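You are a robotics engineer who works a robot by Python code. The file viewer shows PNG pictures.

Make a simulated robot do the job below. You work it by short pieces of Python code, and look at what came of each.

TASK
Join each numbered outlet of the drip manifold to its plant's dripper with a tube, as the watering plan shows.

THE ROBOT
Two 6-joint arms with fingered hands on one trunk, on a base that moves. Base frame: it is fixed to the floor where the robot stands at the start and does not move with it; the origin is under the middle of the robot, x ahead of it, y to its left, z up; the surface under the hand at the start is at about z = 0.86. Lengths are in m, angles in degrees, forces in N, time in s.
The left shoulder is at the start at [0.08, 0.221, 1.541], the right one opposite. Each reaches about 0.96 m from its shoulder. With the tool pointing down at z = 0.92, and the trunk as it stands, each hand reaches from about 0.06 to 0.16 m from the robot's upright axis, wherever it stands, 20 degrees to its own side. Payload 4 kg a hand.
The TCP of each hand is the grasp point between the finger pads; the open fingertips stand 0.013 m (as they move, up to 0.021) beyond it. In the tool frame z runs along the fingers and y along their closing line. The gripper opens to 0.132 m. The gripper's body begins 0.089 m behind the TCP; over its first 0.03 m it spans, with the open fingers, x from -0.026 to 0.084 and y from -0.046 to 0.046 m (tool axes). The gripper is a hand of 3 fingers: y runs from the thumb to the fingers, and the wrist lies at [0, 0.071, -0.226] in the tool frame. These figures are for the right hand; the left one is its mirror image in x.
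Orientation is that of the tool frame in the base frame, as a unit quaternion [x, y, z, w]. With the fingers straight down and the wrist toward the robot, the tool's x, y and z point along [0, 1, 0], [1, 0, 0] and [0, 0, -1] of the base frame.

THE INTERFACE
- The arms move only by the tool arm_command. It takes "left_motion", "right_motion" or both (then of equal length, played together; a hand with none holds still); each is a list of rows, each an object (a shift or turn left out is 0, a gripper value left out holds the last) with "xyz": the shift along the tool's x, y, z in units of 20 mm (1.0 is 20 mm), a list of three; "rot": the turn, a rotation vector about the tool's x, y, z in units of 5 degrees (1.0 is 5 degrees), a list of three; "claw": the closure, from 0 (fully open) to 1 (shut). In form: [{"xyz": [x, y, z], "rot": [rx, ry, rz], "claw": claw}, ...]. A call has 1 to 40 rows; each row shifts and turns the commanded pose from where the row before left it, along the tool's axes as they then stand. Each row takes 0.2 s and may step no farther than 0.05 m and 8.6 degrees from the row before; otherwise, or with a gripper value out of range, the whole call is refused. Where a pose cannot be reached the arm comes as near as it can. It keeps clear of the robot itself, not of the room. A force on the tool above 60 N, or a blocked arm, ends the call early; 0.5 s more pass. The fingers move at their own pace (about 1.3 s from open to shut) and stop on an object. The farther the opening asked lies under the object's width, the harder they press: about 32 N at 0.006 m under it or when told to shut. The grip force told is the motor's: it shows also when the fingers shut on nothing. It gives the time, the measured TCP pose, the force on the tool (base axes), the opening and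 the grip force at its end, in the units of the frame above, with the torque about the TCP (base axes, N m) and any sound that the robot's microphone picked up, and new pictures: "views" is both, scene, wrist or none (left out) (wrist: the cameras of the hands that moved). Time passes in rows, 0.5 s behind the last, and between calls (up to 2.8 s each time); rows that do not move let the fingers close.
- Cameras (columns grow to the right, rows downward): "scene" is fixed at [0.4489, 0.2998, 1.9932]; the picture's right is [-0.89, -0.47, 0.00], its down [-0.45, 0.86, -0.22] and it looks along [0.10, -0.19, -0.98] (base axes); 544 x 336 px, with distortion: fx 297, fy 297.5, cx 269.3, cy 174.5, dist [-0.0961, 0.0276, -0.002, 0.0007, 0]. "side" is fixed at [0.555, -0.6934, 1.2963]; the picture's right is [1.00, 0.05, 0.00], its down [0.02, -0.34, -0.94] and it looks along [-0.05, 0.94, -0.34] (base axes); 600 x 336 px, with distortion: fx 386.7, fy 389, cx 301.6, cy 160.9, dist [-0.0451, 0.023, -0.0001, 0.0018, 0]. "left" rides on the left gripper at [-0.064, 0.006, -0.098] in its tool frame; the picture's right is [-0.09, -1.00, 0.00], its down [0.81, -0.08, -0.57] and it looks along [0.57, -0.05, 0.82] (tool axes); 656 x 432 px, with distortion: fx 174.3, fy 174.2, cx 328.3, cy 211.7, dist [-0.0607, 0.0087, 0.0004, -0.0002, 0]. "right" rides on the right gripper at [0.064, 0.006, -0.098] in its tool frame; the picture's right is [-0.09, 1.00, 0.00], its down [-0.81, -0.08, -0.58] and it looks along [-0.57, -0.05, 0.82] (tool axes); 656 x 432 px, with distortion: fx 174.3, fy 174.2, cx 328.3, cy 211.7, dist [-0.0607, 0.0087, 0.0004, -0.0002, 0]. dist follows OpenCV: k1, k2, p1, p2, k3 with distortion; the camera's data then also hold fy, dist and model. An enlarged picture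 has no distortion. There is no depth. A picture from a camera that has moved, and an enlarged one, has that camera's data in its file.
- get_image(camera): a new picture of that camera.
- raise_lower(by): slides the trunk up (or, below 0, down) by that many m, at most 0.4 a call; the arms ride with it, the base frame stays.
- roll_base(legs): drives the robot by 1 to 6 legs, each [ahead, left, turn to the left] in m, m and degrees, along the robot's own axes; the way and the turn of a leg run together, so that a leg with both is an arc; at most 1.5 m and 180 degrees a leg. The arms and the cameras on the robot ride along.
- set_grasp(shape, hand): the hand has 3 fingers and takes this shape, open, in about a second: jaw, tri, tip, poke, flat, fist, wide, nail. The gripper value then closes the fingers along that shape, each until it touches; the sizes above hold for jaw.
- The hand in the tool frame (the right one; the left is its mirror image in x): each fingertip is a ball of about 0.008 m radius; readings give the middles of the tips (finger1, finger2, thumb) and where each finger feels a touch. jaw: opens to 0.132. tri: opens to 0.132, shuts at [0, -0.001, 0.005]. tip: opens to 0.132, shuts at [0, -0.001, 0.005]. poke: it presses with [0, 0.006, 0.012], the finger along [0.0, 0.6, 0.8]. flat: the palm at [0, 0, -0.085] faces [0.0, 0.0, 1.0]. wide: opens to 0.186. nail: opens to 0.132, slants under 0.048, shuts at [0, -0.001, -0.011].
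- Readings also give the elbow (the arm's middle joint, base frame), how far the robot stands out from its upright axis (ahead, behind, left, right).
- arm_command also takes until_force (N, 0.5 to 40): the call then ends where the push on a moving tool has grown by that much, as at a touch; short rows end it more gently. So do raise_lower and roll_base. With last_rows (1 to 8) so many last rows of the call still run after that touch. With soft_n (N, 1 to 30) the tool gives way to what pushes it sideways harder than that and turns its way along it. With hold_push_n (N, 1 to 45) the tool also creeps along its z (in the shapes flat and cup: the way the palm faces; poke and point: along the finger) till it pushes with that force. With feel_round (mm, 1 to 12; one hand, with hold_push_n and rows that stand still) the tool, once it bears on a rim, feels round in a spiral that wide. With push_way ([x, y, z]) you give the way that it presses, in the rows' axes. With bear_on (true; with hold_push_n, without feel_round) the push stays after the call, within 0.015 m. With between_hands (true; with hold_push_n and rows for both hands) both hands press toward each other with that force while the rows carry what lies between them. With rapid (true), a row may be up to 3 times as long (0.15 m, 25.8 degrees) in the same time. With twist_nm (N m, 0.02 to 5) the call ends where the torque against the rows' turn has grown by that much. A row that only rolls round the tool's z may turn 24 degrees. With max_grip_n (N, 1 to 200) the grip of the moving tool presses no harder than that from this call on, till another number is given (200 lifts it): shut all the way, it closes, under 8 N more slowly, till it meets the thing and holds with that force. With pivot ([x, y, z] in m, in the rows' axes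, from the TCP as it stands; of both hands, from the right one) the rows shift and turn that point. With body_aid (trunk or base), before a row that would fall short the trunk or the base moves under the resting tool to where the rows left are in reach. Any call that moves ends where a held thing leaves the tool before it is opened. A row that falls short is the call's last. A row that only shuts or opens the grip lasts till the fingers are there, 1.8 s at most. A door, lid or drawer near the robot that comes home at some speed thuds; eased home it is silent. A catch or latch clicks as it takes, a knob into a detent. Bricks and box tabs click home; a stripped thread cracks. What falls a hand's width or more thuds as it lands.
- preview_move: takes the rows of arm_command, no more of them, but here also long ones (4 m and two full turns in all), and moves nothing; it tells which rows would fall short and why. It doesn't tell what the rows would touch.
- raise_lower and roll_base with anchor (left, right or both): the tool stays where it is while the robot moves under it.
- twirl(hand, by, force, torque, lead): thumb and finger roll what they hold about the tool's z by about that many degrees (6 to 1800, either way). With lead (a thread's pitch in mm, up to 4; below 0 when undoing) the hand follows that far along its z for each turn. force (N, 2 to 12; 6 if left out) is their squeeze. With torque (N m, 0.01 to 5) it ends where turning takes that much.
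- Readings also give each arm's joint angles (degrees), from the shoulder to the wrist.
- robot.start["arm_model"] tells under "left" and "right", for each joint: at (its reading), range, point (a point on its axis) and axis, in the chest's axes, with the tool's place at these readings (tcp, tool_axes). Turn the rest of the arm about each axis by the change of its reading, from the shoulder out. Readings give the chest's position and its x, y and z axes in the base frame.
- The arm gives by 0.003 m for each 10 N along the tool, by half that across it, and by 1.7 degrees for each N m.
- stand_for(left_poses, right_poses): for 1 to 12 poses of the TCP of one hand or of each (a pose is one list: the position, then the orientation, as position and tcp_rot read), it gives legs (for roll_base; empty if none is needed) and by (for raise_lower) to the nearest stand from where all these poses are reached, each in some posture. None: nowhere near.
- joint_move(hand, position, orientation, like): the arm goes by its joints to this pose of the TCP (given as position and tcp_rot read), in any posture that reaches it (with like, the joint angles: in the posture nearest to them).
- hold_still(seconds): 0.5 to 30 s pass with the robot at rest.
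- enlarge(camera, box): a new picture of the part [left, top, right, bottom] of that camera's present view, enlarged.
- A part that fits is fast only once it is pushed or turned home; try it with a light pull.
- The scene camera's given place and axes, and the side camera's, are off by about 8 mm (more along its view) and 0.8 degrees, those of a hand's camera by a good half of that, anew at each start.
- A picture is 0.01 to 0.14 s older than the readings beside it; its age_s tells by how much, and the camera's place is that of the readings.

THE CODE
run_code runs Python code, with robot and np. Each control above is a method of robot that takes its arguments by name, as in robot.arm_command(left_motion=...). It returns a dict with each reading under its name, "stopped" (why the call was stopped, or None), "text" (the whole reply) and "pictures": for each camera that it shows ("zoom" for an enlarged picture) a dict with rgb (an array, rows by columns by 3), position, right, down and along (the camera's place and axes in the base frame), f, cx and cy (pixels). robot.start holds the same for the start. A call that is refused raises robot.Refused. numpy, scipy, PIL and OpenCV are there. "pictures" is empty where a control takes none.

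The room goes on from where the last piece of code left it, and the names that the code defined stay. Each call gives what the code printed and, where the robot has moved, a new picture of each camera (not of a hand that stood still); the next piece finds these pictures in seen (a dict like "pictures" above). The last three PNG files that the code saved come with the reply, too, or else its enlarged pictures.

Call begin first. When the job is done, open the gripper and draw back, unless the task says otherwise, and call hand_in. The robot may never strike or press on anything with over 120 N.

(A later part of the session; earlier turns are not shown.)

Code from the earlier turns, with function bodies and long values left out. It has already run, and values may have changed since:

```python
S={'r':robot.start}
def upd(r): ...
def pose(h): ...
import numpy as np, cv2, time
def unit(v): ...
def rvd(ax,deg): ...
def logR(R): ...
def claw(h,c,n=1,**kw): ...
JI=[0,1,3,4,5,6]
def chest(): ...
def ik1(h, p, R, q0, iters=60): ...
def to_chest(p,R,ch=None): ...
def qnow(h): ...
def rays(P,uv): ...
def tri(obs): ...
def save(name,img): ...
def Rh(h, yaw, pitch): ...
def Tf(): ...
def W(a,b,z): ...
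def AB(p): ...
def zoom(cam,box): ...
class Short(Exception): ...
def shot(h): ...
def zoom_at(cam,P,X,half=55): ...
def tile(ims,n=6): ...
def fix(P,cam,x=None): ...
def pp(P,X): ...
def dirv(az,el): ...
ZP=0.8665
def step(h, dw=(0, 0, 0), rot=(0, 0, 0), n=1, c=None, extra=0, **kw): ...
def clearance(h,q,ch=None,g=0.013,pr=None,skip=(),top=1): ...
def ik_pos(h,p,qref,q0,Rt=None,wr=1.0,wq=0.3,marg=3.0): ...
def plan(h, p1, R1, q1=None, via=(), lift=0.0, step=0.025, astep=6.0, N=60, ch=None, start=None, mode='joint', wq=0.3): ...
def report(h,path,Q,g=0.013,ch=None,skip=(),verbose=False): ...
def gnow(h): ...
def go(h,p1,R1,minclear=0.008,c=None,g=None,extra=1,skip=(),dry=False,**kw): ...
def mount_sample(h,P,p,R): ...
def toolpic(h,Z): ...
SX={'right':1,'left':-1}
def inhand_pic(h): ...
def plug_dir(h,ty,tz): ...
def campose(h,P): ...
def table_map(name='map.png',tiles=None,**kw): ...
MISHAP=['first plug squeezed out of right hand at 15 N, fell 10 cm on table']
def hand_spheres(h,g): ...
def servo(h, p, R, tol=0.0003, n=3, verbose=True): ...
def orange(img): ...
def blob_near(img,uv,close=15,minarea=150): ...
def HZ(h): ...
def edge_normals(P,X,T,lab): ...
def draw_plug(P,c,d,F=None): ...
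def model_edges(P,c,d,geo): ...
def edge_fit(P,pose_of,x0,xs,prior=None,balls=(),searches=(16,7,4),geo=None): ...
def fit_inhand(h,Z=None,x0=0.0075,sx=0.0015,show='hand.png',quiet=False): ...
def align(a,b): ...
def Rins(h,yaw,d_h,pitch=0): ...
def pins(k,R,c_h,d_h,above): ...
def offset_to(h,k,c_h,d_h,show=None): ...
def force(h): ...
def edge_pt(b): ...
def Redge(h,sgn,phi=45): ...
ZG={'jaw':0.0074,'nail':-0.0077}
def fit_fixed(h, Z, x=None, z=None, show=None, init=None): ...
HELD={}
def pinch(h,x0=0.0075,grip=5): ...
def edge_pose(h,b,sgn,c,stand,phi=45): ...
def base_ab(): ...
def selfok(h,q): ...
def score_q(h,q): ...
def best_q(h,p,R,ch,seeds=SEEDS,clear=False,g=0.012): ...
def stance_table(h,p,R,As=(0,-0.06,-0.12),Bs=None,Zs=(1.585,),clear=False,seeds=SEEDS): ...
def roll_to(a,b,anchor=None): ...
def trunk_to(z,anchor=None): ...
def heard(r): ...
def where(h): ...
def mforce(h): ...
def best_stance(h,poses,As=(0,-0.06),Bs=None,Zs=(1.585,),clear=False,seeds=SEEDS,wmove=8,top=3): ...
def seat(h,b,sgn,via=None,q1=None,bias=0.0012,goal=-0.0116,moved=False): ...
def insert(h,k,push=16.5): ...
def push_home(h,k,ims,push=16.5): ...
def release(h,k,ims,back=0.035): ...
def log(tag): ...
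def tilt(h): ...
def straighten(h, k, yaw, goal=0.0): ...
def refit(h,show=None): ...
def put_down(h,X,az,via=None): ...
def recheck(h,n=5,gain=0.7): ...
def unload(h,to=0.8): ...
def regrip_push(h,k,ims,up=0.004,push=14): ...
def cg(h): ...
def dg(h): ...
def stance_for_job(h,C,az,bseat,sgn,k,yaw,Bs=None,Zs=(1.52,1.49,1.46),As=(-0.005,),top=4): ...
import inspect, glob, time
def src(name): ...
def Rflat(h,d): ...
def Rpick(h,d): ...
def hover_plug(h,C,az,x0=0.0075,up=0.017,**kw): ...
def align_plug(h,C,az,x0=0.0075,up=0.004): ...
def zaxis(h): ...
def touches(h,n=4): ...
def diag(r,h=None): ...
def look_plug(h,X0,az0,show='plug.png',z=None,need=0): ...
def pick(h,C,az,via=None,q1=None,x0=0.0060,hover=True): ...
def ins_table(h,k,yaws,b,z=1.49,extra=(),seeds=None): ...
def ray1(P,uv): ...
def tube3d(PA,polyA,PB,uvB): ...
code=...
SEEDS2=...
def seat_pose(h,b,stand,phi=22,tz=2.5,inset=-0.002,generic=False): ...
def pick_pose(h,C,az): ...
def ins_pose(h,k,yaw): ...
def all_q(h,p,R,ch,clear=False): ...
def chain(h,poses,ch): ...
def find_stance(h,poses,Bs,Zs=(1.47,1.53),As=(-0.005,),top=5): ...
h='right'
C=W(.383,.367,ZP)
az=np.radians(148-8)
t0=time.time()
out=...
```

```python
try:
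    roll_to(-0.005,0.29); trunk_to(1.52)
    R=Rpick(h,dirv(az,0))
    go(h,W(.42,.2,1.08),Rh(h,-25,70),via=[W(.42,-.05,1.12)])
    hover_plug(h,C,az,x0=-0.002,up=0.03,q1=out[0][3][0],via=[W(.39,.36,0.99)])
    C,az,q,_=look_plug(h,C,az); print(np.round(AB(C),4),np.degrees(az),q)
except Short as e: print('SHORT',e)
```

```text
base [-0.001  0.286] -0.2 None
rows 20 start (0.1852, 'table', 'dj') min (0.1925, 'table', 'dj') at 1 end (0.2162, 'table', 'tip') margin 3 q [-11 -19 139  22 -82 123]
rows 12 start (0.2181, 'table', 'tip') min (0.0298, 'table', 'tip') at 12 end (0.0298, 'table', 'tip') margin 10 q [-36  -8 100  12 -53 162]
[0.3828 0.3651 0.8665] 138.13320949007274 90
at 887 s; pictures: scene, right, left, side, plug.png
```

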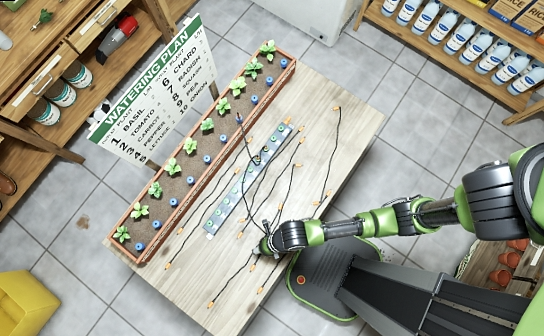

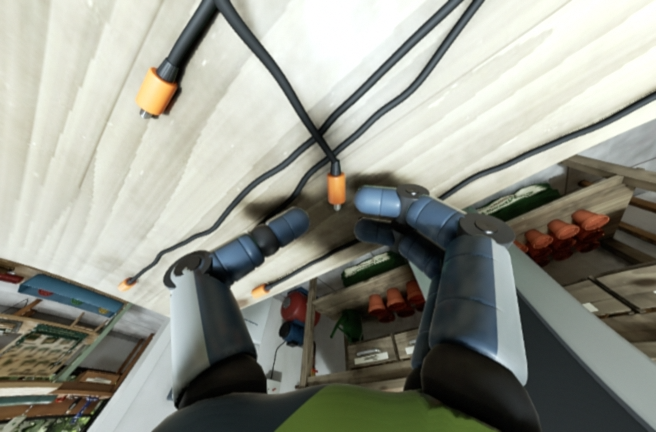

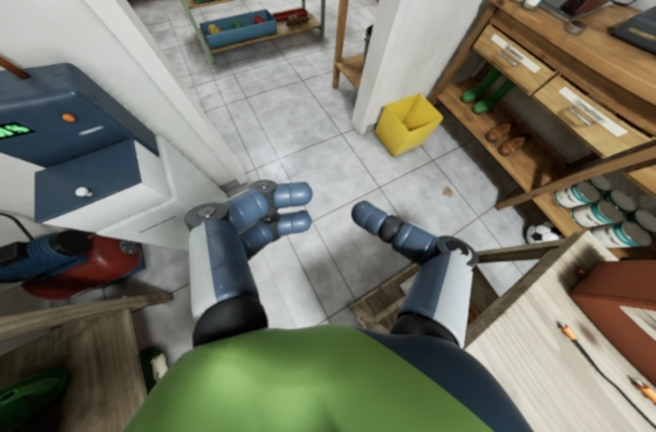

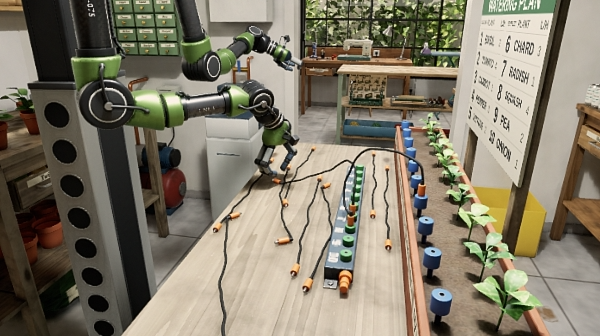

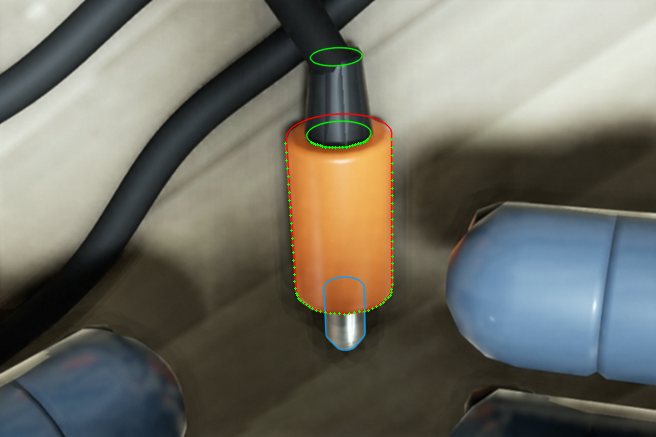

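```python
try:
    claw(h,0.85,n=2)
    hover_plug(h,C,az,x0=-0.003,up=0.017,minclear=0.004)
    C,az=align_plug(h,C,az,x0=-0.003)
    r=step(h,[0,0,-0.009],n=9,until_force=2.5); diag(r)
    c,d,im0=fit_fixed(h,inhand_pic(h),x=None,z=ZG['nail']); R=pose(h)[1]; e=np.array([c[0]+0.006*SX[h],c[1],0]); print(e)
    step(h,[0,0,0.0012]); step(h,R@e,n=4); r=step(h,[0,0,-0.0012],extra=2); diag(r)
    c,d,im1=fit_fixed(h,inhand_pic(h),z=ZG['nail']); save('a.png',tile([im0,im1],2))
except Short as e: print('SHORT',e)
```

```text
rows 1 start (0.0293, 'table', 'tip') min (0.0168, 'table', 'tip') at 1 end (0.0168, 'table', 'tip') margin 8 q [-36  -8  98  10 -50 164]
  plug [0.3835 0.3656 0.8665] az 138.6 q 90 corr [  1.9   1.7 -14.4] [-0.2 -0.1  0.3]
  plug [0.3839 0.3659 0.8665] az 138.4 q 62 corr [-1.1 -0.  -0.1] [-0.  -0.   0.3]
   F [0.4 0.3 0.1] grip 0.2 gap 0.0202 tips [[11.4, 18.3, -11.8], [-11.0, 18.7, -10.1], [-0.2, -19.4, -12.3]] []
  in hand: c [ 5.04  0.09 -7.7 ] tilt y,z [-0.4 -0.1] z at f1,th,f2 [-7.7 -7.7 -7.7] [29, 40, 21] rms 0.40
[0.011  0.0001 0.    ]
   F [-0.  -0.1  1.4] grip 0.0 gap 0.0203 tips [[11.4, 18.3, -11.8], [-11.0, 18.7, -10.1], [-0.2, -19.4, -12.3]] []
  in hand: c [-5.87 -0.5  -7.7 ] tilt y,z [-0.5  1.2] z at f1,th,f2 [-8.1 -7.8 -7.6] [29, 40, 21] rms 0.46
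at 895 s; pictures: scene, right, side, plug.png, a.png
```

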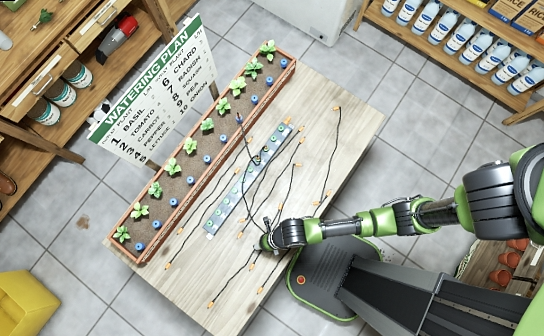

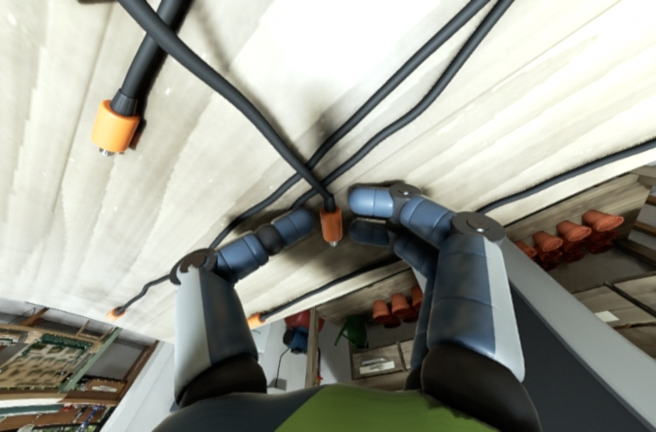

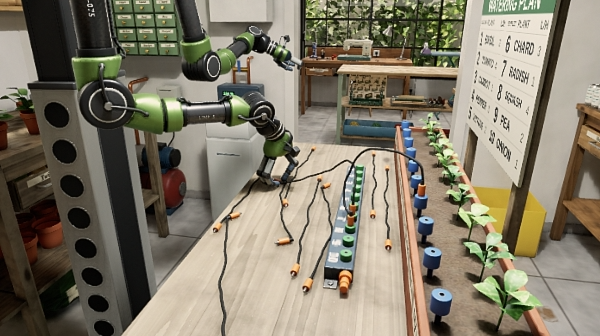

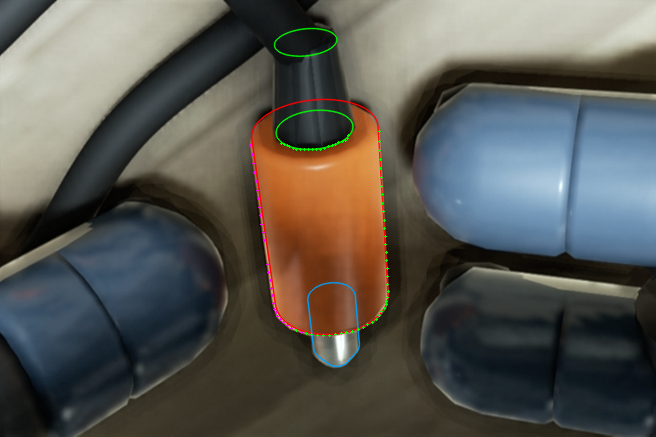

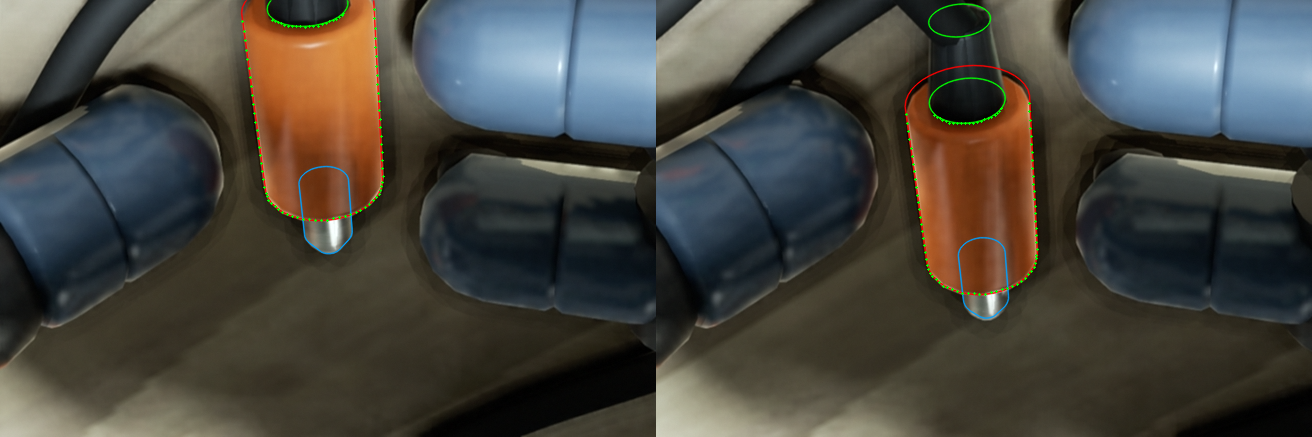

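```python
code='''
def lift(h,im=None):
    step(h,[0,0,0.005],n=3); diag(S['r'],h); t=S['r'].get(h+'_touch')
    if not t or any(x is None for x in t) or np.mean([x[2] for x in t])>-0.008: raise Short('weak pinch')
    step(h,[0,0,0.011],n=5); im2=refit(h); save('pinch.png',tile([im if im is not None else im2,im2],2))
def seat2(h,b,goal=-0.0112,phi=22,inset=-0.002,fmax=16):
    ims=[refit(h)]
    pe,Re=seat_pose(h,b,0.002+0.011*abs(np.radians(tilt(h)-2.5)),phi=phi,inset=inset); pc,Rc=where(h); step(h,pe-pc,np.degrees(logR(Re@Rc.T)),extra=1); ims.append(refit(h))
    zt=Redge(h,SX[h],12)[:,2]; low=False
    for i in range(22):
        r=step(h,zt*0.001,n=2,extra=2); F=mforce(h)
        if F[2]<3 and i<7: continue
        if not low: r=upd(robot.arm_command(**{h+'_motion':[{'claw':1.0}]*3},max_grip_n=2.0)); low=True
        print('   F',np.round(AB(F),1),end=''); ims.append(refit(h))
        if F[2]>fmax or zaxis(h)<goal: break
    diag(S['r'],h)
    upd(robot.arm_command(**{h+'_motion':[{'claw':1.0}]*4},max_grip_n=12)); r=step(h,-zt*0.016,n=8,extra=1); ims.append(refit(h)); recheck(h,gain=0.5)
    save('seat.png',tile([i[:,130:530] for i in (ims[1],ims[-3],ims[-2],ims[-1])],4))
    if not -0.0135<zaxis(h)<-0.0098: raise Short('seat off %.1f'%(zaxis(h)*1000))
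'''
open('lib35.py','a').write(code); exec(code)
try:
    step(h,[0,0,0.001]); im=pinch(h,x0=0.006); lift(h,im)
    pe,Re=seat_pose(h,0.418,0.010)
    path,Q=go(h,pe,Re,via=[W(.395,.385,.91),W(.45,.44,.925),W(.53,.445,.925)],q1=out[0][3][1],step=0.02,astep=8,N=90,dry=True)
except Short as e: print('SHORT',e)
```

```text
in hand: c [-6.49 -0.29 -7.7 ] tilt y,z [-0.4  0.6] z at f1,th,f2 [-7.9 -7.8 -7.6] [28, 40, 21] rms 0.38
  pinch gap 0.005 [[0.0109, 0.0049, -0.0087], [-0.011, 0.0054, -0.0087], [-0.0002, -0.0054, -0.0085]]
  in hand: c [-6.95  0.16 -7.7 ] tilt y,z [-4.7  0.2] z at f1,th,f2 [-7.8 -7.7 -7.7] [26, 11, 21] rms 0.53
   F [ 0.4 -0.6  2.1] grip 10.8 gap 0.0046 tips [[12.7, 11.3, -10.2], [-12.1, 12.0, -9.8], [0.5, -11.8, -11.9]] [[10.8, 5.0, -9.4], [-10.9, 6.0, -8.7], [0.0, -4.9, -11.2]]
  in hand: y 0.5 tilt y,z [-4.1  1.1] z at f1,th,f2 [-7.8 -7.6 -7.4] [26, 10, 21]
[0.389 0.362 0.873] z [ 0.   -0.01 -1.  ] [-34  -8  97  12 -51 161] (0.0137, 'table', 'tip')
[0.392 0.371 0.888] z [ 0.07  0.1  -0.99] [-33 -10 100  20 -46 154] (0.0245, 'table', 'dj')
[0.394 0.38  0.903] z [ 0.13  0.21 -0.97] [-31 -13 102  28 -41 146] (0.0344, 'table', 'dj')
[0.401 0.391 0.912] z [ 0.2   0.29 -0.93] [-30 -14 102  36 -35 139] (0.0389, 'table', 'dj')
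[0.413 0.403 0.915] z [ 0.27  0.36 -0.89] [-30 -14 100  44 -28 132] (0.0382, 'table', 'dj')
[0.425 0.415 0.918] z [ 0.34  0.41 -0.85] [-31 -13  98  52 -21 126] (0.0381, 'table', 'dj')
[0.438 0.428 0.922] z [ 0.4   0.43 -0.81] [-33 -13  95  59 -13 121] (0.0386, 'table', 'dj')
[0.45  0.44  0.925] z [ 0.46  0.43 -0.77] [-36 -11  93  65  -5 117] (0.0397, 'table', 'dj')
[0.467 0.441 0.925] z [ 0.52  0.41 -0.75] [-37 -10  90  71   2 113] (0.0385, 'table', 'dj')
[0.485 0.442 0.925] z [ 0.56  0.37 -0.74] [-38  -8  88  77   8 109] (0.0377, 'table', 'dj')
[0.502 0.443 0.925] z [ 0.59  0.33 -0.74] [-39  -5  85  84  15 104] (0.0376, 'table', 'dj')
[0.52  0.444 0.925] z [ 0.6   0.27 -0.75] [-40  -2  83  91  21  98] (0.0382, 'table', 'dj')
[0.536 0.442 0.922] z [ 0.59  0.2  -0.78] [-40   1  81  99  27  92] (0.0369, 'table', 'dj')
[0.549 0.434 0.915] z [ 0.55  0.13 -0.83] [-40   4  78 107  33  85] (0.0324, 'table', 'dj')
[0.563 0.426 0.907] z [ 0.48  0.05 -0.88] [-39   8  75 116  38  77] (0.0225, 'manifold', 'tip')
[0.577 0.418 0.9  ] z [ 0.38 -0.01 -0.93] [-37  12  71 124  43  69] (0.0096, 'manifold', 'tip')
rows 15 start (0.0137, 'table', 'tip') min (0.0096, 'manifold', 'tip') at 15 end (0.0096, 'manifold', 'tip') margin 18 q [-37  12  71 124  43  69]
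every row is in reach
right fingertips at the last pose, as now bent (base frame): [[0.615, 0.323, 0.908], [0.615, 0.347, 0.907], [0.635, 0.333, 0.917]]
at 903 s; pictures: scene, right, side, pinch.png
```

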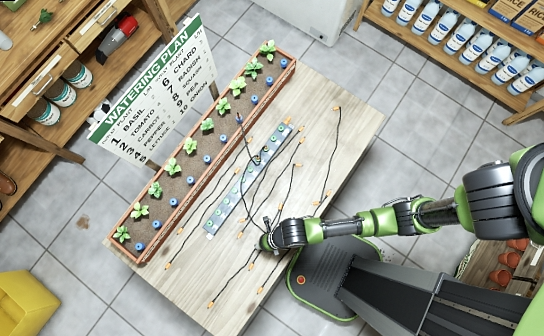

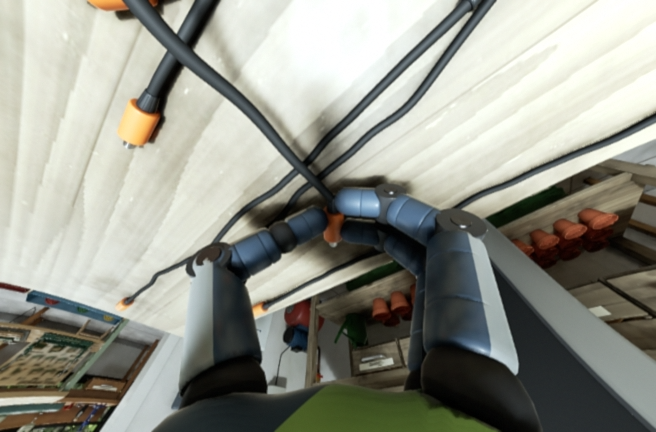

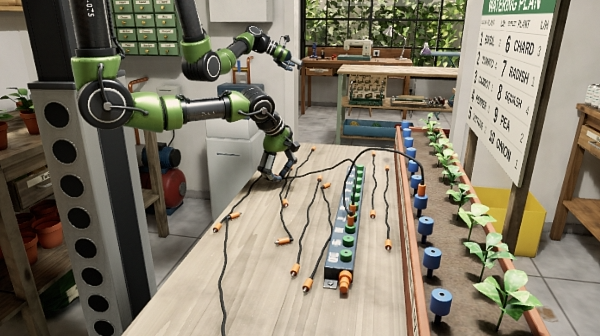

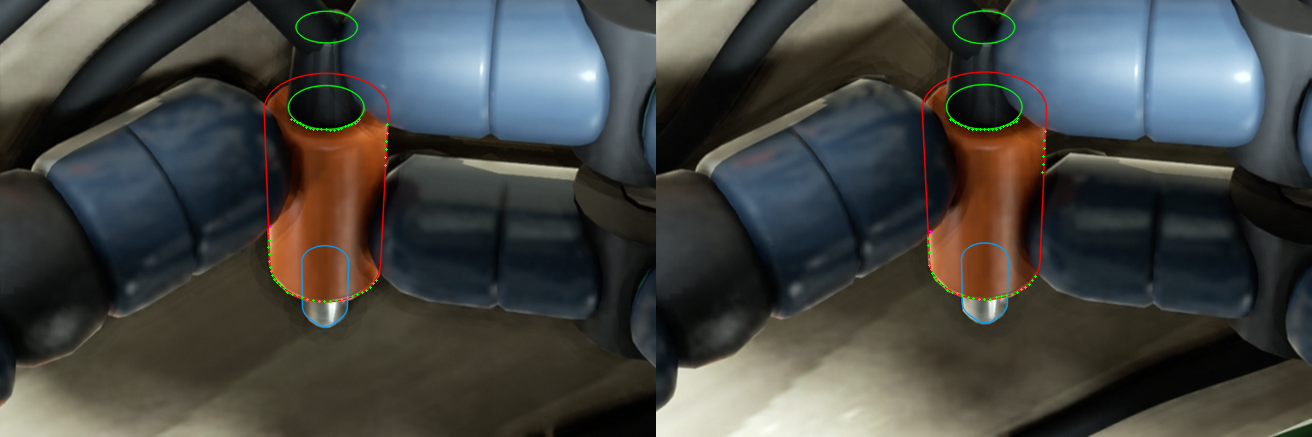

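```python
try:
    go(h,pe,Re,via=[W(.395,.375,.905),W(.45,.42,.92),W(.53,.44,.922)],q1=out[0][3][1],step=0.010,astep=3.5,N=100,minclear=0.004)
    im=refit(h); diag(S['r']); save('hand.png',im)
except Short as e: print('SHORT',e)
```

```text
rows 30 start (0.0137, 'table', 'tip') min (0.0096, 'manifold', 'tip') at 30 end (0.0096, 'manifold', 'tip') margin 14 q [-37  12  71 124  43  69]
SHORT STOPPED stopped in row 17 (right hand): the held thing left the tool; the commanded pose is now the measured one
at 907 s; pictures: scene, right, side
```

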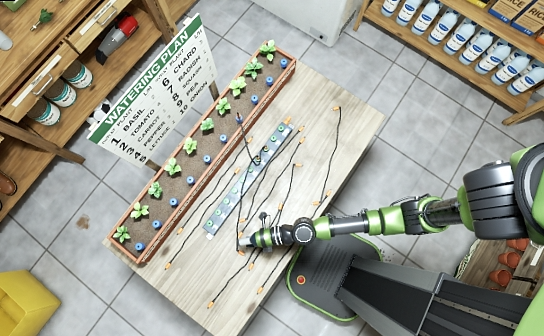

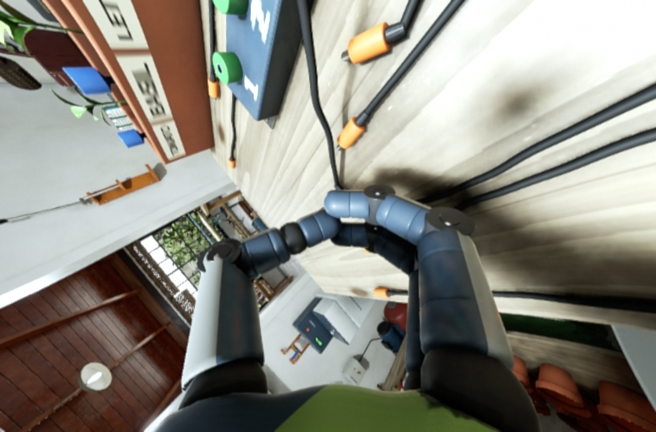

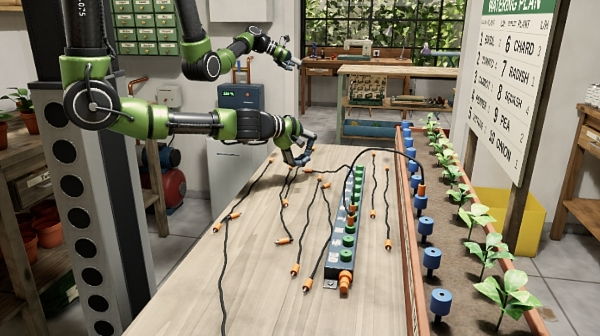

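```python
MISHAP.append('T7 free plug slipped during carry to seat, fell ~5 cm on table')
HELD.pop('right',None)
try:
    claw(h,0.7,n=3,max_grip_n=5)
    go(h,W(.56,.27,1.07),Rh(h,-50,65),via=[W(.48,.41,1.02)],q1=[-25,5,0,95,15,-70,140])
except Short as e: print('SHORT',e)
P1=fix(shot(h),h); Zs=fix(zoom('side',[270,130,400,230]),'side'); save('a.png',P1['rgb']); save('b.png',Zs['rgb'])
```

```text
rows 13 start (0.0235, 'table', 'dj') min (0.0459, 'table', 'dj') at 1 end (0.1653, 'planter', 'dj') margin 19 q [-23   5 113  -7 -72 153]
at 914 s; pictures: scene, right, side, a.png, b.png
```

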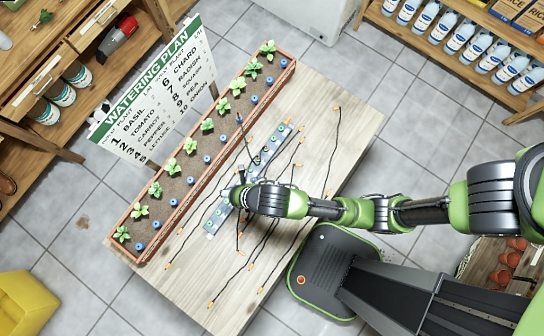

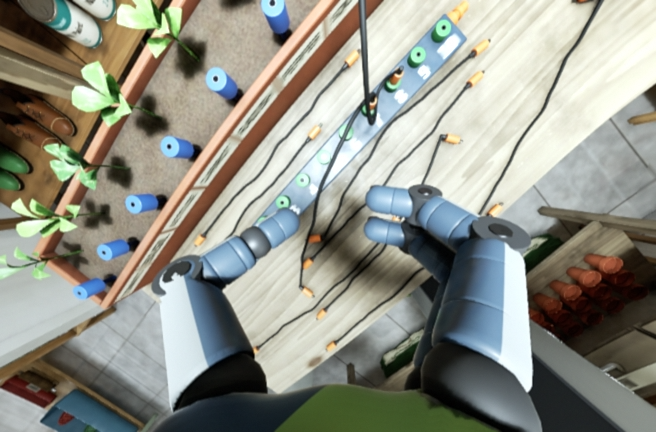

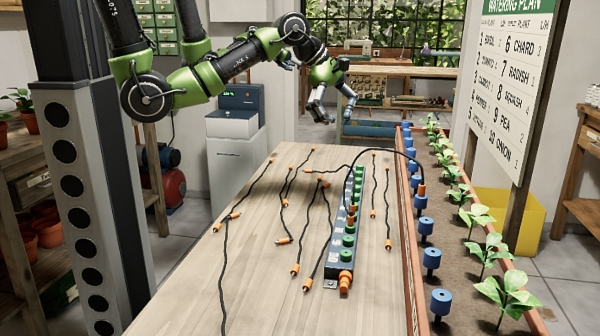

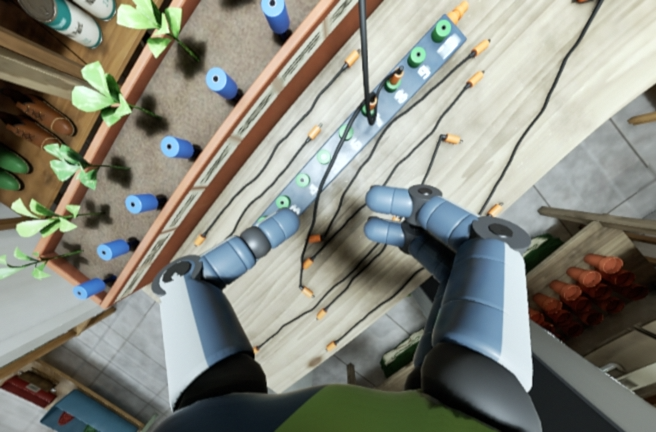

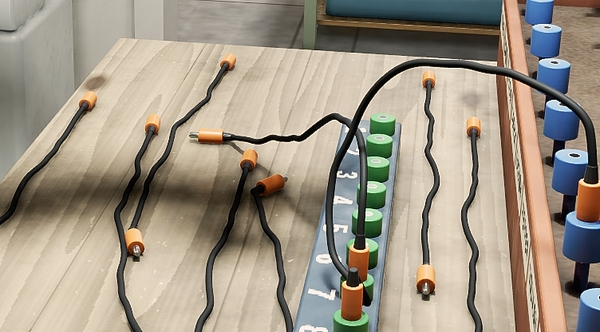

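```python
polyA=[(366,103),(355,118),(340,140),(325,172),(316,205),(305,245),(301,285)]
for uv in [(362,150),(350,124),(335,117),(320,124),(300,134),(280,138),(260,139),(240,137)]:
    X,e=tube3d(P1,polyA,Zs,uv); print(uv,np.round(AB(X),4),round(e,1))
img,g,_=table_map(tiles=[1,2,5,6],a0=0.38,a1=0.72,b0=0.05,b1=0.55) if False else (None,None,None)
```

```text
(362, 150) [0.6089 0.1918 0.9737] 6.1
(350, 124) [0.6008 0.1807 0.9958] 0.1
(335, 117) [0.5854 0.259  0.9706] 0.0
(320, 124) [0.5727 0.2861 0.9541] 0.0
(300, 134) [0.5542 0.3256 0.9296] 0.0
(280, 138) [0.5337 0.3684 0.9081] 0.0
(260, 139) [0.5131 0.3996 0.8935] 0.0
(240, 137) [0.4911 0.4323 0.881 ] 0.0
at 914 s; pictures: none, as the robot has not moved
```

```python
code='''
def ring(h,Xt,R,depth=0.024,q1=None,via=(),open_=0.7):
    pg=Xt+R[:,2]*depth
    if abs(gnow(h)-0.027)>0.004: claw(h,open_,n=2)
    go(h,pg-R[:,2]*0.06,R,minclear=0.004,q1=q1,via=via)
    go(h,pg,R,minclear=0.003,step=0.012)
    claw(h,1.0,n=5,max_grip_n=5)
'''
open('lib35.py','a').write(code); exec(code)
try:
    Rg=Rh(h,-55,70); ring(h,W(.5727,.286,.954),Rg); a=shot(h)['rgb']; save('a.png',a)
    go(h,W(.55,.35,1.09),Rh(h,-55,78),via=[W(.565,.30,1.0)],step=0.012,extra=5)
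except Short as e: print('SHORT',e)
```

```text
rows 4 start (0.1639, 'planter', 'dj') min (0.088, 'o4', 'tip') at 4 end (0.088, 'o4', 'tip') margin 9 q [-24   6  99  -9 -62 163]
rows 6 start (0.0897, 'o3', 'tip') min (0.0287, 'o4', 'tip') at 6 end (0.0287, 'o4', 'tip') margin 9 q [-21   6  89  -7 -52 161]
rows 15 start (0.0306, 'o4', 'tip') min (0.0418, 'o4', 'tip') at 1 end (0.1886, 'd4', 'dj') margin 5 q [-27  14 107  -4 -80 167]
at 923 s; pictures: scene, right, side, a.png
```

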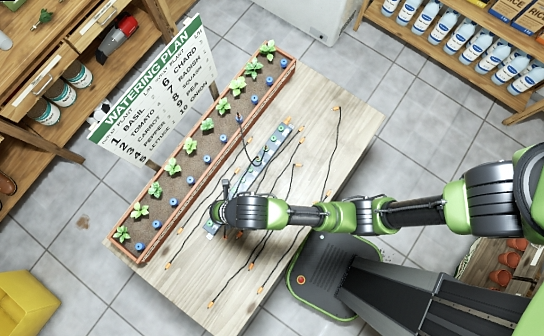

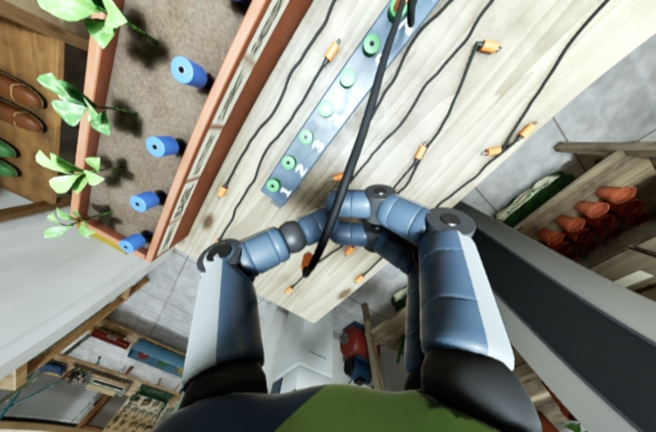

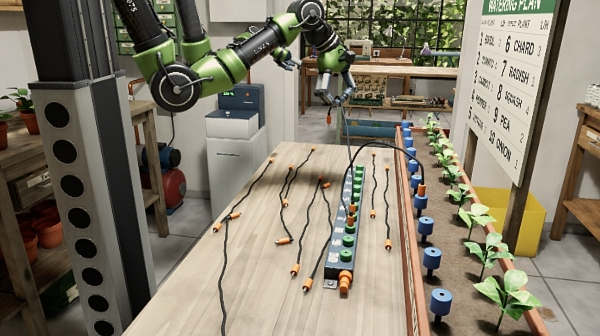

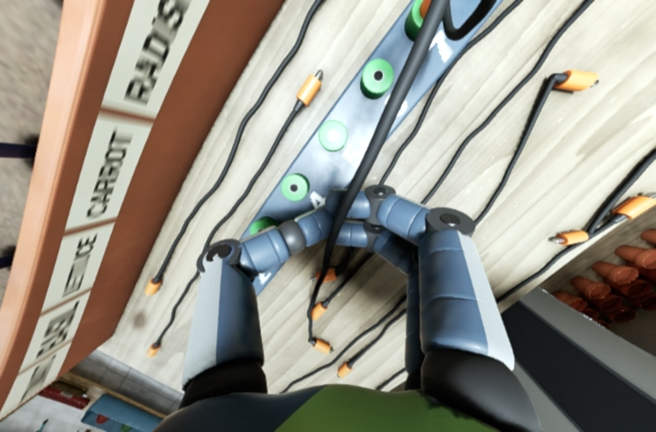

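```python
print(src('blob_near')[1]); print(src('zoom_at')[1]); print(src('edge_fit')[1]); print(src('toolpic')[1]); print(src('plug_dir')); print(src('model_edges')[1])
Ps=fix(shot('side'),'side'); Pr=fix(shot('right'),'right')
X=tri([(Ps,(329,120)),(Pr,(307,262))]); print(X, np.round(AB(X[0] if isinstance(X,tuple) else X),3))
```

```text
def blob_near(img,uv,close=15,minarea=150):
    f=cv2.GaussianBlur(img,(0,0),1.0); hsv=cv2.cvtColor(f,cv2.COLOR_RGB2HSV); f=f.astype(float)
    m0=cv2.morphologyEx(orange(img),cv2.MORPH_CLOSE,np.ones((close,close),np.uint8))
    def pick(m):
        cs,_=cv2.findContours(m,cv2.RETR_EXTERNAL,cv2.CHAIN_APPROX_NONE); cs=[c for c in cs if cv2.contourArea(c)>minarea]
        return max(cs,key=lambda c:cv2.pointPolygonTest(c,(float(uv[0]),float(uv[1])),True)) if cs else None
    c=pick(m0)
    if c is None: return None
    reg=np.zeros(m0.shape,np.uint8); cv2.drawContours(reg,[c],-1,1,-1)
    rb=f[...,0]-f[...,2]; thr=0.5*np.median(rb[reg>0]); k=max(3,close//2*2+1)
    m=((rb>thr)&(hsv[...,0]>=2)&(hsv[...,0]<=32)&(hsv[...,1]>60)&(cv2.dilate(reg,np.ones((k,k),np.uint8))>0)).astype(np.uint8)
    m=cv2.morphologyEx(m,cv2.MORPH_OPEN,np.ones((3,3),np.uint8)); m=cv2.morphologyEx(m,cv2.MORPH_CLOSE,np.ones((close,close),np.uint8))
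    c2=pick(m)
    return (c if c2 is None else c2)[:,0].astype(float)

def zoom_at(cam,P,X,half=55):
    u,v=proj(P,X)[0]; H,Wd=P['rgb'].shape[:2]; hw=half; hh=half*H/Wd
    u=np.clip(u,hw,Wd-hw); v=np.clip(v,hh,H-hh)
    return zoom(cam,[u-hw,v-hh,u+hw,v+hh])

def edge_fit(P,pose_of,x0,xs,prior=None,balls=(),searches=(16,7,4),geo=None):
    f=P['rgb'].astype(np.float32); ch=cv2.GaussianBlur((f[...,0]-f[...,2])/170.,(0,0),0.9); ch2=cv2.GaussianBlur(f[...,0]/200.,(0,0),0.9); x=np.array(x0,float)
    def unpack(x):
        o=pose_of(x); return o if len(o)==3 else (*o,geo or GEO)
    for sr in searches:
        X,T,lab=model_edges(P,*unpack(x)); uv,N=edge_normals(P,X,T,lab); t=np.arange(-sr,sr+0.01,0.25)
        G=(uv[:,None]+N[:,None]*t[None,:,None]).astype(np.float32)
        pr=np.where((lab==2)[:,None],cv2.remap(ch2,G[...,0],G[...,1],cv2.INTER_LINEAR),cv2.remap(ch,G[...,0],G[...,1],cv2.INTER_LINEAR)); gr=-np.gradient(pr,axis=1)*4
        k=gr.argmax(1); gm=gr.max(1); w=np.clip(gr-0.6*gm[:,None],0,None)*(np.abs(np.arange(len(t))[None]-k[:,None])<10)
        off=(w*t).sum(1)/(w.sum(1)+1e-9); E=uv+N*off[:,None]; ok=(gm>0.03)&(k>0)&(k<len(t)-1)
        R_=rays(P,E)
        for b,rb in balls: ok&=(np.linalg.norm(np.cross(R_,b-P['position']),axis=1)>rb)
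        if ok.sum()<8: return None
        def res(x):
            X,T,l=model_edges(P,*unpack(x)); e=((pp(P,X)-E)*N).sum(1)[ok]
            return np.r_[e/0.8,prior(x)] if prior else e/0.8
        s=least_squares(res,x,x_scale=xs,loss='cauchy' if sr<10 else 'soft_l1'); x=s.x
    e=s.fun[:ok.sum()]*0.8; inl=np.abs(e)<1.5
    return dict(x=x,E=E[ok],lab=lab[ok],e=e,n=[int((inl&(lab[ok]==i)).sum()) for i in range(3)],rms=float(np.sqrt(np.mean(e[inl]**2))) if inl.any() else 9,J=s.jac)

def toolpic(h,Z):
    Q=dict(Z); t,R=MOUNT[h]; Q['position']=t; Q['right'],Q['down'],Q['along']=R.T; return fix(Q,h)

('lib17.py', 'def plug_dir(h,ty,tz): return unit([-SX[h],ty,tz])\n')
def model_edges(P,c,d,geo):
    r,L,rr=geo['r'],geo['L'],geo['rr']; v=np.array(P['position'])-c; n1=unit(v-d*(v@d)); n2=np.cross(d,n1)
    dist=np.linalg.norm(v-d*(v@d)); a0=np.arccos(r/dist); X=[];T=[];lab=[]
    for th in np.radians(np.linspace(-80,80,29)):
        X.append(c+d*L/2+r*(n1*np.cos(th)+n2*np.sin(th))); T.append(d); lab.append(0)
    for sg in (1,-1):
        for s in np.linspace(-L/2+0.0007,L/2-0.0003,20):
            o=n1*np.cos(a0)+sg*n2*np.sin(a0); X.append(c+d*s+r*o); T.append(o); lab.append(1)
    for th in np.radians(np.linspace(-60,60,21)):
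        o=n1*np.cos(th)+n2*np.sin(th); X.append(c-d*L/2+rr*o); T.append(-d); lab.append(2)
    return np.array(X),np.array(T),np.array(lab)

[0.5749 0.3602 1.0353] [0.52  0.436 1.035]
at 924 s; pictures: none, as the robot has not moved
```

```python
h='left'; Xp=np.array(X if not isinstance(X,tuple) else X[0])
CA=np.array([-0.0057,0,-0.0115])
def air_pose(h,Xp,yaw,back=0.0,d=(0,0,-1)):
    R=Rh(h,yaw,0); R=align(-SX[h]*R[:,0],unit(np.array(d,float)))@R
    return Xp-R@(CA*[SX[h],1,1]+[0,0,back]),R
for yaw in (-20,-10,0):
    print(yaw,[(round(s),np.round(q[JI]).astype(int).tolist()) for s,q in all_q(h,*air_pose(h,Xp,yaw),chest())],'|',[(round(s),np.round(q[JI]).astype(int).tolist()) for s,q in all_q(h,*ins_pose(h,'d5',yaw),chest(),True)])
print(np.round(qnow(h)[JI]),np.round(AB(pose(h)[0]),3))
```

```text
-20 [(7, [-1, -13, 91, 97, -59, -13]), (5, [-1, -13, 91, -83, 59, 167])] | []
-10 [(3, [-9, -15, 94, 103, -42, -17]), (3, [-9, -15, 94, -77, 42, 163])] | [(5, [-28, 35, 23, 139, -34, -59]), (5, [-28, 35, 23, -41, 34, 121])]
0 [(2, [-17, -16, 94, 116, -25, -28]), (2, [-17, -16, 94, -64, 25, 152])] | []
[ 70.   8. 101.  56. -78.  53.] [0.297 1.056 1.096]
at 924 s; pictures: none, as the robot has not moved
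```

```python
code='''
def Rz(d): return rvd([0,0,1],d)
def roll_to(a,b,anchor=None,hd1=None):
    (a0,b0),hd=base_ab(); hd1=hd if hd1 is None else hd1; d=W(a-a0,b-b0,0); t=np.radians(hd); leg=[float(d[0]*np.cos(t)+d[1]*np.sin(t)),float(-d[0]*np.sin(t)+d[1]*np.cos(t)),float(hd1-hd)]
    if abs(hd1-hd)>2:
        t2=np.radians((hd1+hd)/2); leg[:2]=[float(d[0]*np.cos(t2)+d[1]*np.sin(t2)),float(-d[0]*np.sin(t2)+d[1]*np.cos(t2))]
    r=upd(robot.roll_base(legs=[leg],**({'anchor':anchor} if anchor else {})))
    print('base',np.round(base_ab()[0],3),base_ab()[1],r['stopped'])
    if r['stopped']: raise Short('base '+str(r['stopped']))
    return r
CA=np.array([-0.0057,0,-0.0115])
def air_pose(h,Xp,yaw,back=0.0,d=(0,0,-1)):
    R=Rh(h,yaw,0); R=align(-SX[h]*R[:,0],unit(np.array(d,float)))@R
    return Xp-R@(CA*[SX[h],1,1]+[0,0,back]),R
def stance2(jobs,Bs,Zs=(1.47,),As=(0.0,),Hs=(-8,),top=5):
    out=[]
    for hd in Hs:
      for z in Zs:
        for a in As:
            for b in Bs:
                ch=(W(a,b,z),Rz(hd)); rs=[]
                for h,poses in jobs:
                    r=chain(h,poses,ch)
                    if r is None: break
                    rs.append(r)
                else: out.append((min(r[0] for r in rs),min(r[1] for r in rs),rs,a,b,z,hd))
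    out.sort(key=lambda t:-t[0])
    for o in out[:top]: print('  v %.0f s %.0f | a %.3f b %.2f z %.2f hd %.0f'%(o[0],o[1],*o[3:]),[[np.round(q[JI]).astype(int).tolist() for q in r[3]] for r in o[2]])
    return out
'''
open('lib35.py','a').write(code); exec(code)
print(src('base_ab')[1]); print({k:v for k,v in S['r'].items() if 'stand' in k or 'ahead' in k or 'base' in k})
out=stance2([('right',[pose('right')]),('left',[air_pose('left',Xp,-20),ins_pose('left','d5',-15)])],np.arange(0.15,0.4,0.04),Zs=(1.42,1.47,1.52),As=(0.0,),Hs=(0,-8,-14),top=10)
```

```text
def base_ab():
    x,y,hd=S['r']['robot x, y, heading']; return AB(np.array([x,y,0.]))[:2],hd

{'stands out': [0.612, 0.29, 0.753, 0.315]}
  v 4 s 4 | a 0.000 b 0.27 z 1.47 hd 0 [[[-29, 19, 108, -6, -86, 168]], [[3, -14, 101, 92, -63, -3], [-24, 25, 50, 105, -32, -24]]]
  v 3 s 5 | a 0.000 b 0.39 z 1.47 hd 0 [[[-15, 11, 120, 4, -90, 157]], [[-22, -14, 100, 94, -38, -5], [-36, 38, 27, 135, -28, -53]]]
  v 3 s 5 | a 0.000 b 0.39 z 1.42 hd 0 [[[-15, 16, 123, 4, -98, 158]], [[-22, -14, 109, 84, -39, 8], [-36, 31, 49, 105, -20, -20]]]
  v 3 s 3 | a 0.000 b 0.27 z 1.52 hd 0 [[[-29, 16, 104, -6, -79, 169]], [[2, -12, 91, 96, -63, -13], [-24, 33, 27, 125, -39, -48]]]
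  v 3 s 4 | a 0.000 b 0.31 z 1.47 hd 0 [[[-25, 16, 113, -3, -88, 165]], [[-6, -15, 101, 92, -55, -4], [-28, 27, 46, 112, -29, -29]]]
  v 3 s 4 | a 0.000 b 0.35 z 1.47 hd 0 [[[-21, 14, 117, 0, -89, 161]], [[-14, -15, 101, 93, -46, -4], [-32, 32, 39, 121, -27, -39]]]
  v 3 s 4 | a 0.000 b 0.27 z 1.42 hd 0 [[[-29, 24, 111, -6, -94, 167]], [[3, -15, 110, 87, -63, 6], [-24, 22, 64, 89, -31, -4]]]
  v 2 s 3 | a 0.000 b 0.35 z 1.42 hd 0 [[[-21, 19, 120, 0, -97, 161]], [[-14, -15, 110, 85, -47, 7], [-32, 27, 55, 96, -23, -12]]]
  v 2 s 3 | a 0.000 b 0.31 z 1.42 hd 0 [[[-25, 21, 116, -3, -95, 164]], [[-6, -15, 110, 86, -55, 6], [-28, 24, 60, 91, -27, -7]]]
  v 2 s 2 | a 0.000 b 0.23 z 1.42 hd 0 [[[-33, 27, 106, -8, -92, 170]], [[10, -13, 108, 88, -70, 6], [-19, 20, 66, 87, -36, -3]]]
at 924 s; pictures: none, as the robot has not moved
```

```python
try:
    trunk_to(1.46,anchor='right')
    claw('left',0.7,n=2,max_grip_n=5)
    p,R=air_pose('left',Xp,-15,back=0.06)
    go('left',p,R,via=[W(.38,.80,1.09),W(.43,.56,1.05)],q1=[0,-14,0,101,92,-55,-3])
    Pl=fix(shot('left'),'left'); Z=fix(zoom_at('left',Pl,Xp,55),'left'); save('a.png',draw_plug(Z,Xp,np.array([0,0,-1.]),None))
except Short as e: print('SHORT',e)
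```

```text
rows 30 start (0.2385, 'table', 'fore') min (0.1154, 'table', 'wrist') at 30 end (0.1154, 'table', 'wrist') margin 23 q [ -3 -26 111  93 -52  -6]
SHORT left hand would fall short: row 17, 18, 19, 20, 21, 22, 23, 24, 25, 26, 27, 28, 29, 30 (row 17: the arm would meet the robot's body; short by 0.02 m and 2.0 degrees; another posture of the arm reaches the last pose; with body_aid the robot looks for a place from which the rows are in reach)
left fingertips at the last pose, as now bent (base frame): [[0.526, 0.402, 1.052], [0.526, 0.402, 1.028], [0.509, 0.347, 1.04]]
at 927 s; pictures: scene, left, side
```

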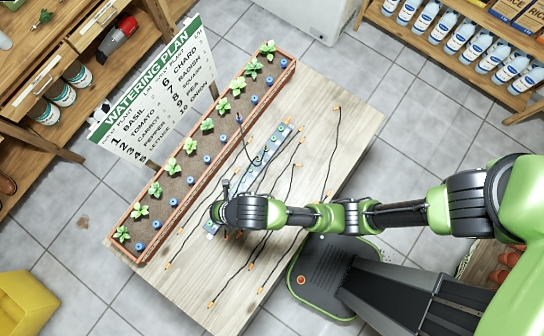

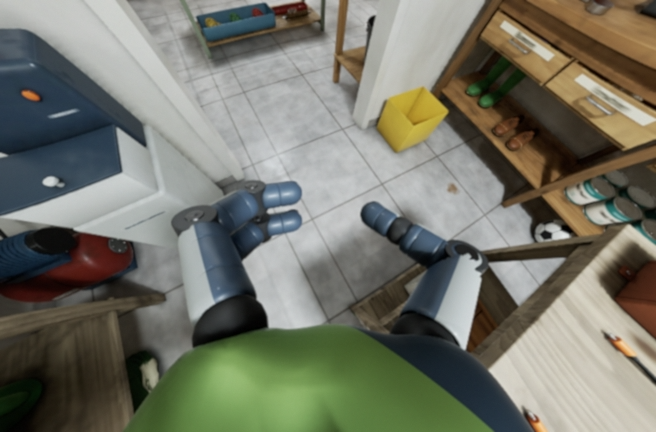

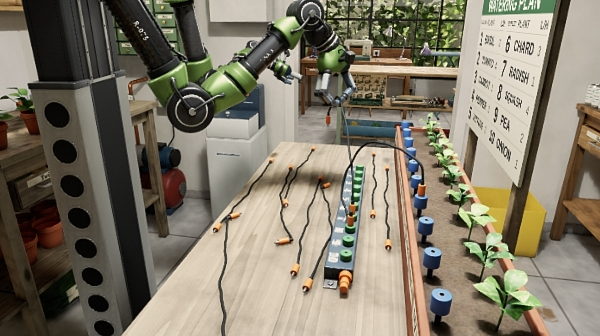

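```python
code='''
def blob_uv(cam,X,half=30,P=None):
    P=fix(shot(cam),cam) if P is None else P; Z=fix(zoom_at(cam,P,X,half),cam); c=blob_near(Z['rgb'],pp(Z,X)[0],close=5,minarea=120)
    if c is None: return Z,None
    M=cv2.moments(c.astype(np.float32)); return Z,(M['m10']/M['m00'],M['m01']/M['m00'])
def locate(X,cams,half=30):
    obs=[]; ims=[]
    for cam in cams:
        Z,uv=blob_uv(cam,X,half); im=cv2.resize(Z['rgb'],(450,300)) 
        if uv is not None:
            obs.append((Z,uv)); cv2.circle(im,(int(uv[0]*450/Z['rgb'].shape[1]),int(uv[1]*300/Z['rgb'].shape[0])),4,(0,255,0),-1)
        ims.append(im)
    save('loc.png',tile(ims,len(ims)))
    if len(obs)<2: raise Short('plug not located')
    Xn=np.array(tri(obs)); err=[np.linalg.norm(np.cross(Xn-np.array(P['position']),rays(P,np.array([uv]))[0])) for P,uv in obs]
    print('  located',np.round(AB(Xn),4),'miss mm',np.round(np.array(err)*1000,1)); return Xn
'''
open('lib35.py','a').write(code); exec(code)
try:
    go('right',W(.635,.355,1.09),Rh('right',-58,75),step=0.012,extra=8)
    Xp=locate(W(.62,.44,1.035),['side','right'])
except Short as e: print('SHORT',e)
```

```text
rows 8 start (0.1803, 'table', 'elbow') min (0.1263, 'plants', 'mj') at 8 end (0.1263, 'plants', 'mj') margin 6 q [-24  28  96  -6 -82 165]
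  located [0.606  0.4425 1.0334] miss mm [0.1 0.1]
at 931 s; pictures: scene, right, side, loc.png
```

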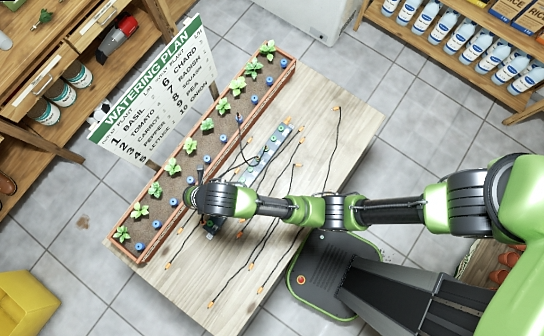

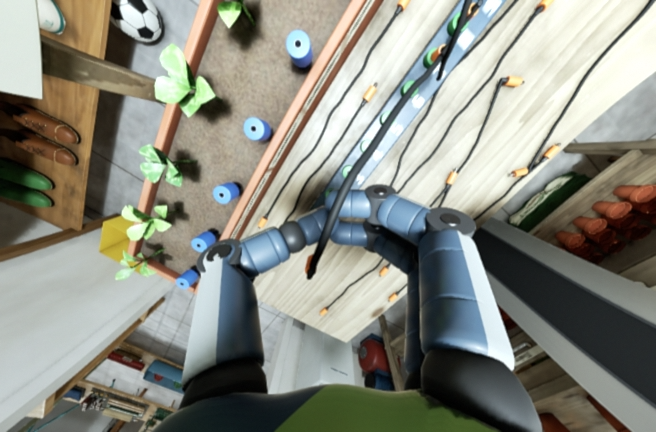

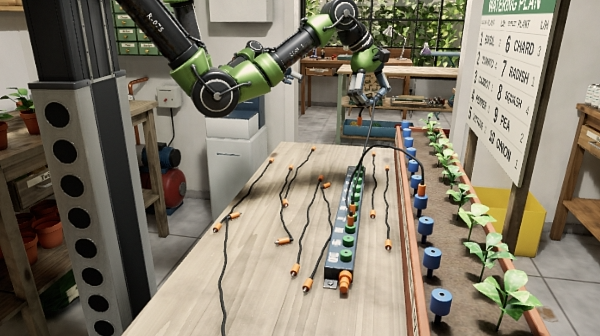

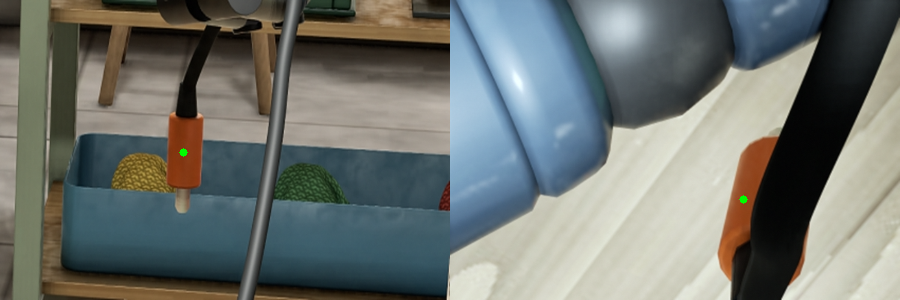

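```python
try:
    p,R=air_pose('left',Xp,-15,back=0.05)
    go('left',p,R,via=[W(.46,.85,1.09),W(.53,.58,1.05)],q1=[0,-10,0,95,92,-50,-3])
    Pl=fix(shot('left'),'left'); Z=fix(zoom_at('left',Pl,Xp,55),'left'); save('a.png',draw_plug(Z,Xp,np.array([0,0,-1.]),None))
except Short as e: print('SHORT',e)
```

```text
rows 30 start (0.2372, 'table', 'fore') min (0.1095, 'table', 'wrist') at 30 end (0.1095, 'table', 'wrist') margin 33 q [ -3 -11 100  91 -52  -2]
at 938 s; pictures: scene, left, side, a.png
```

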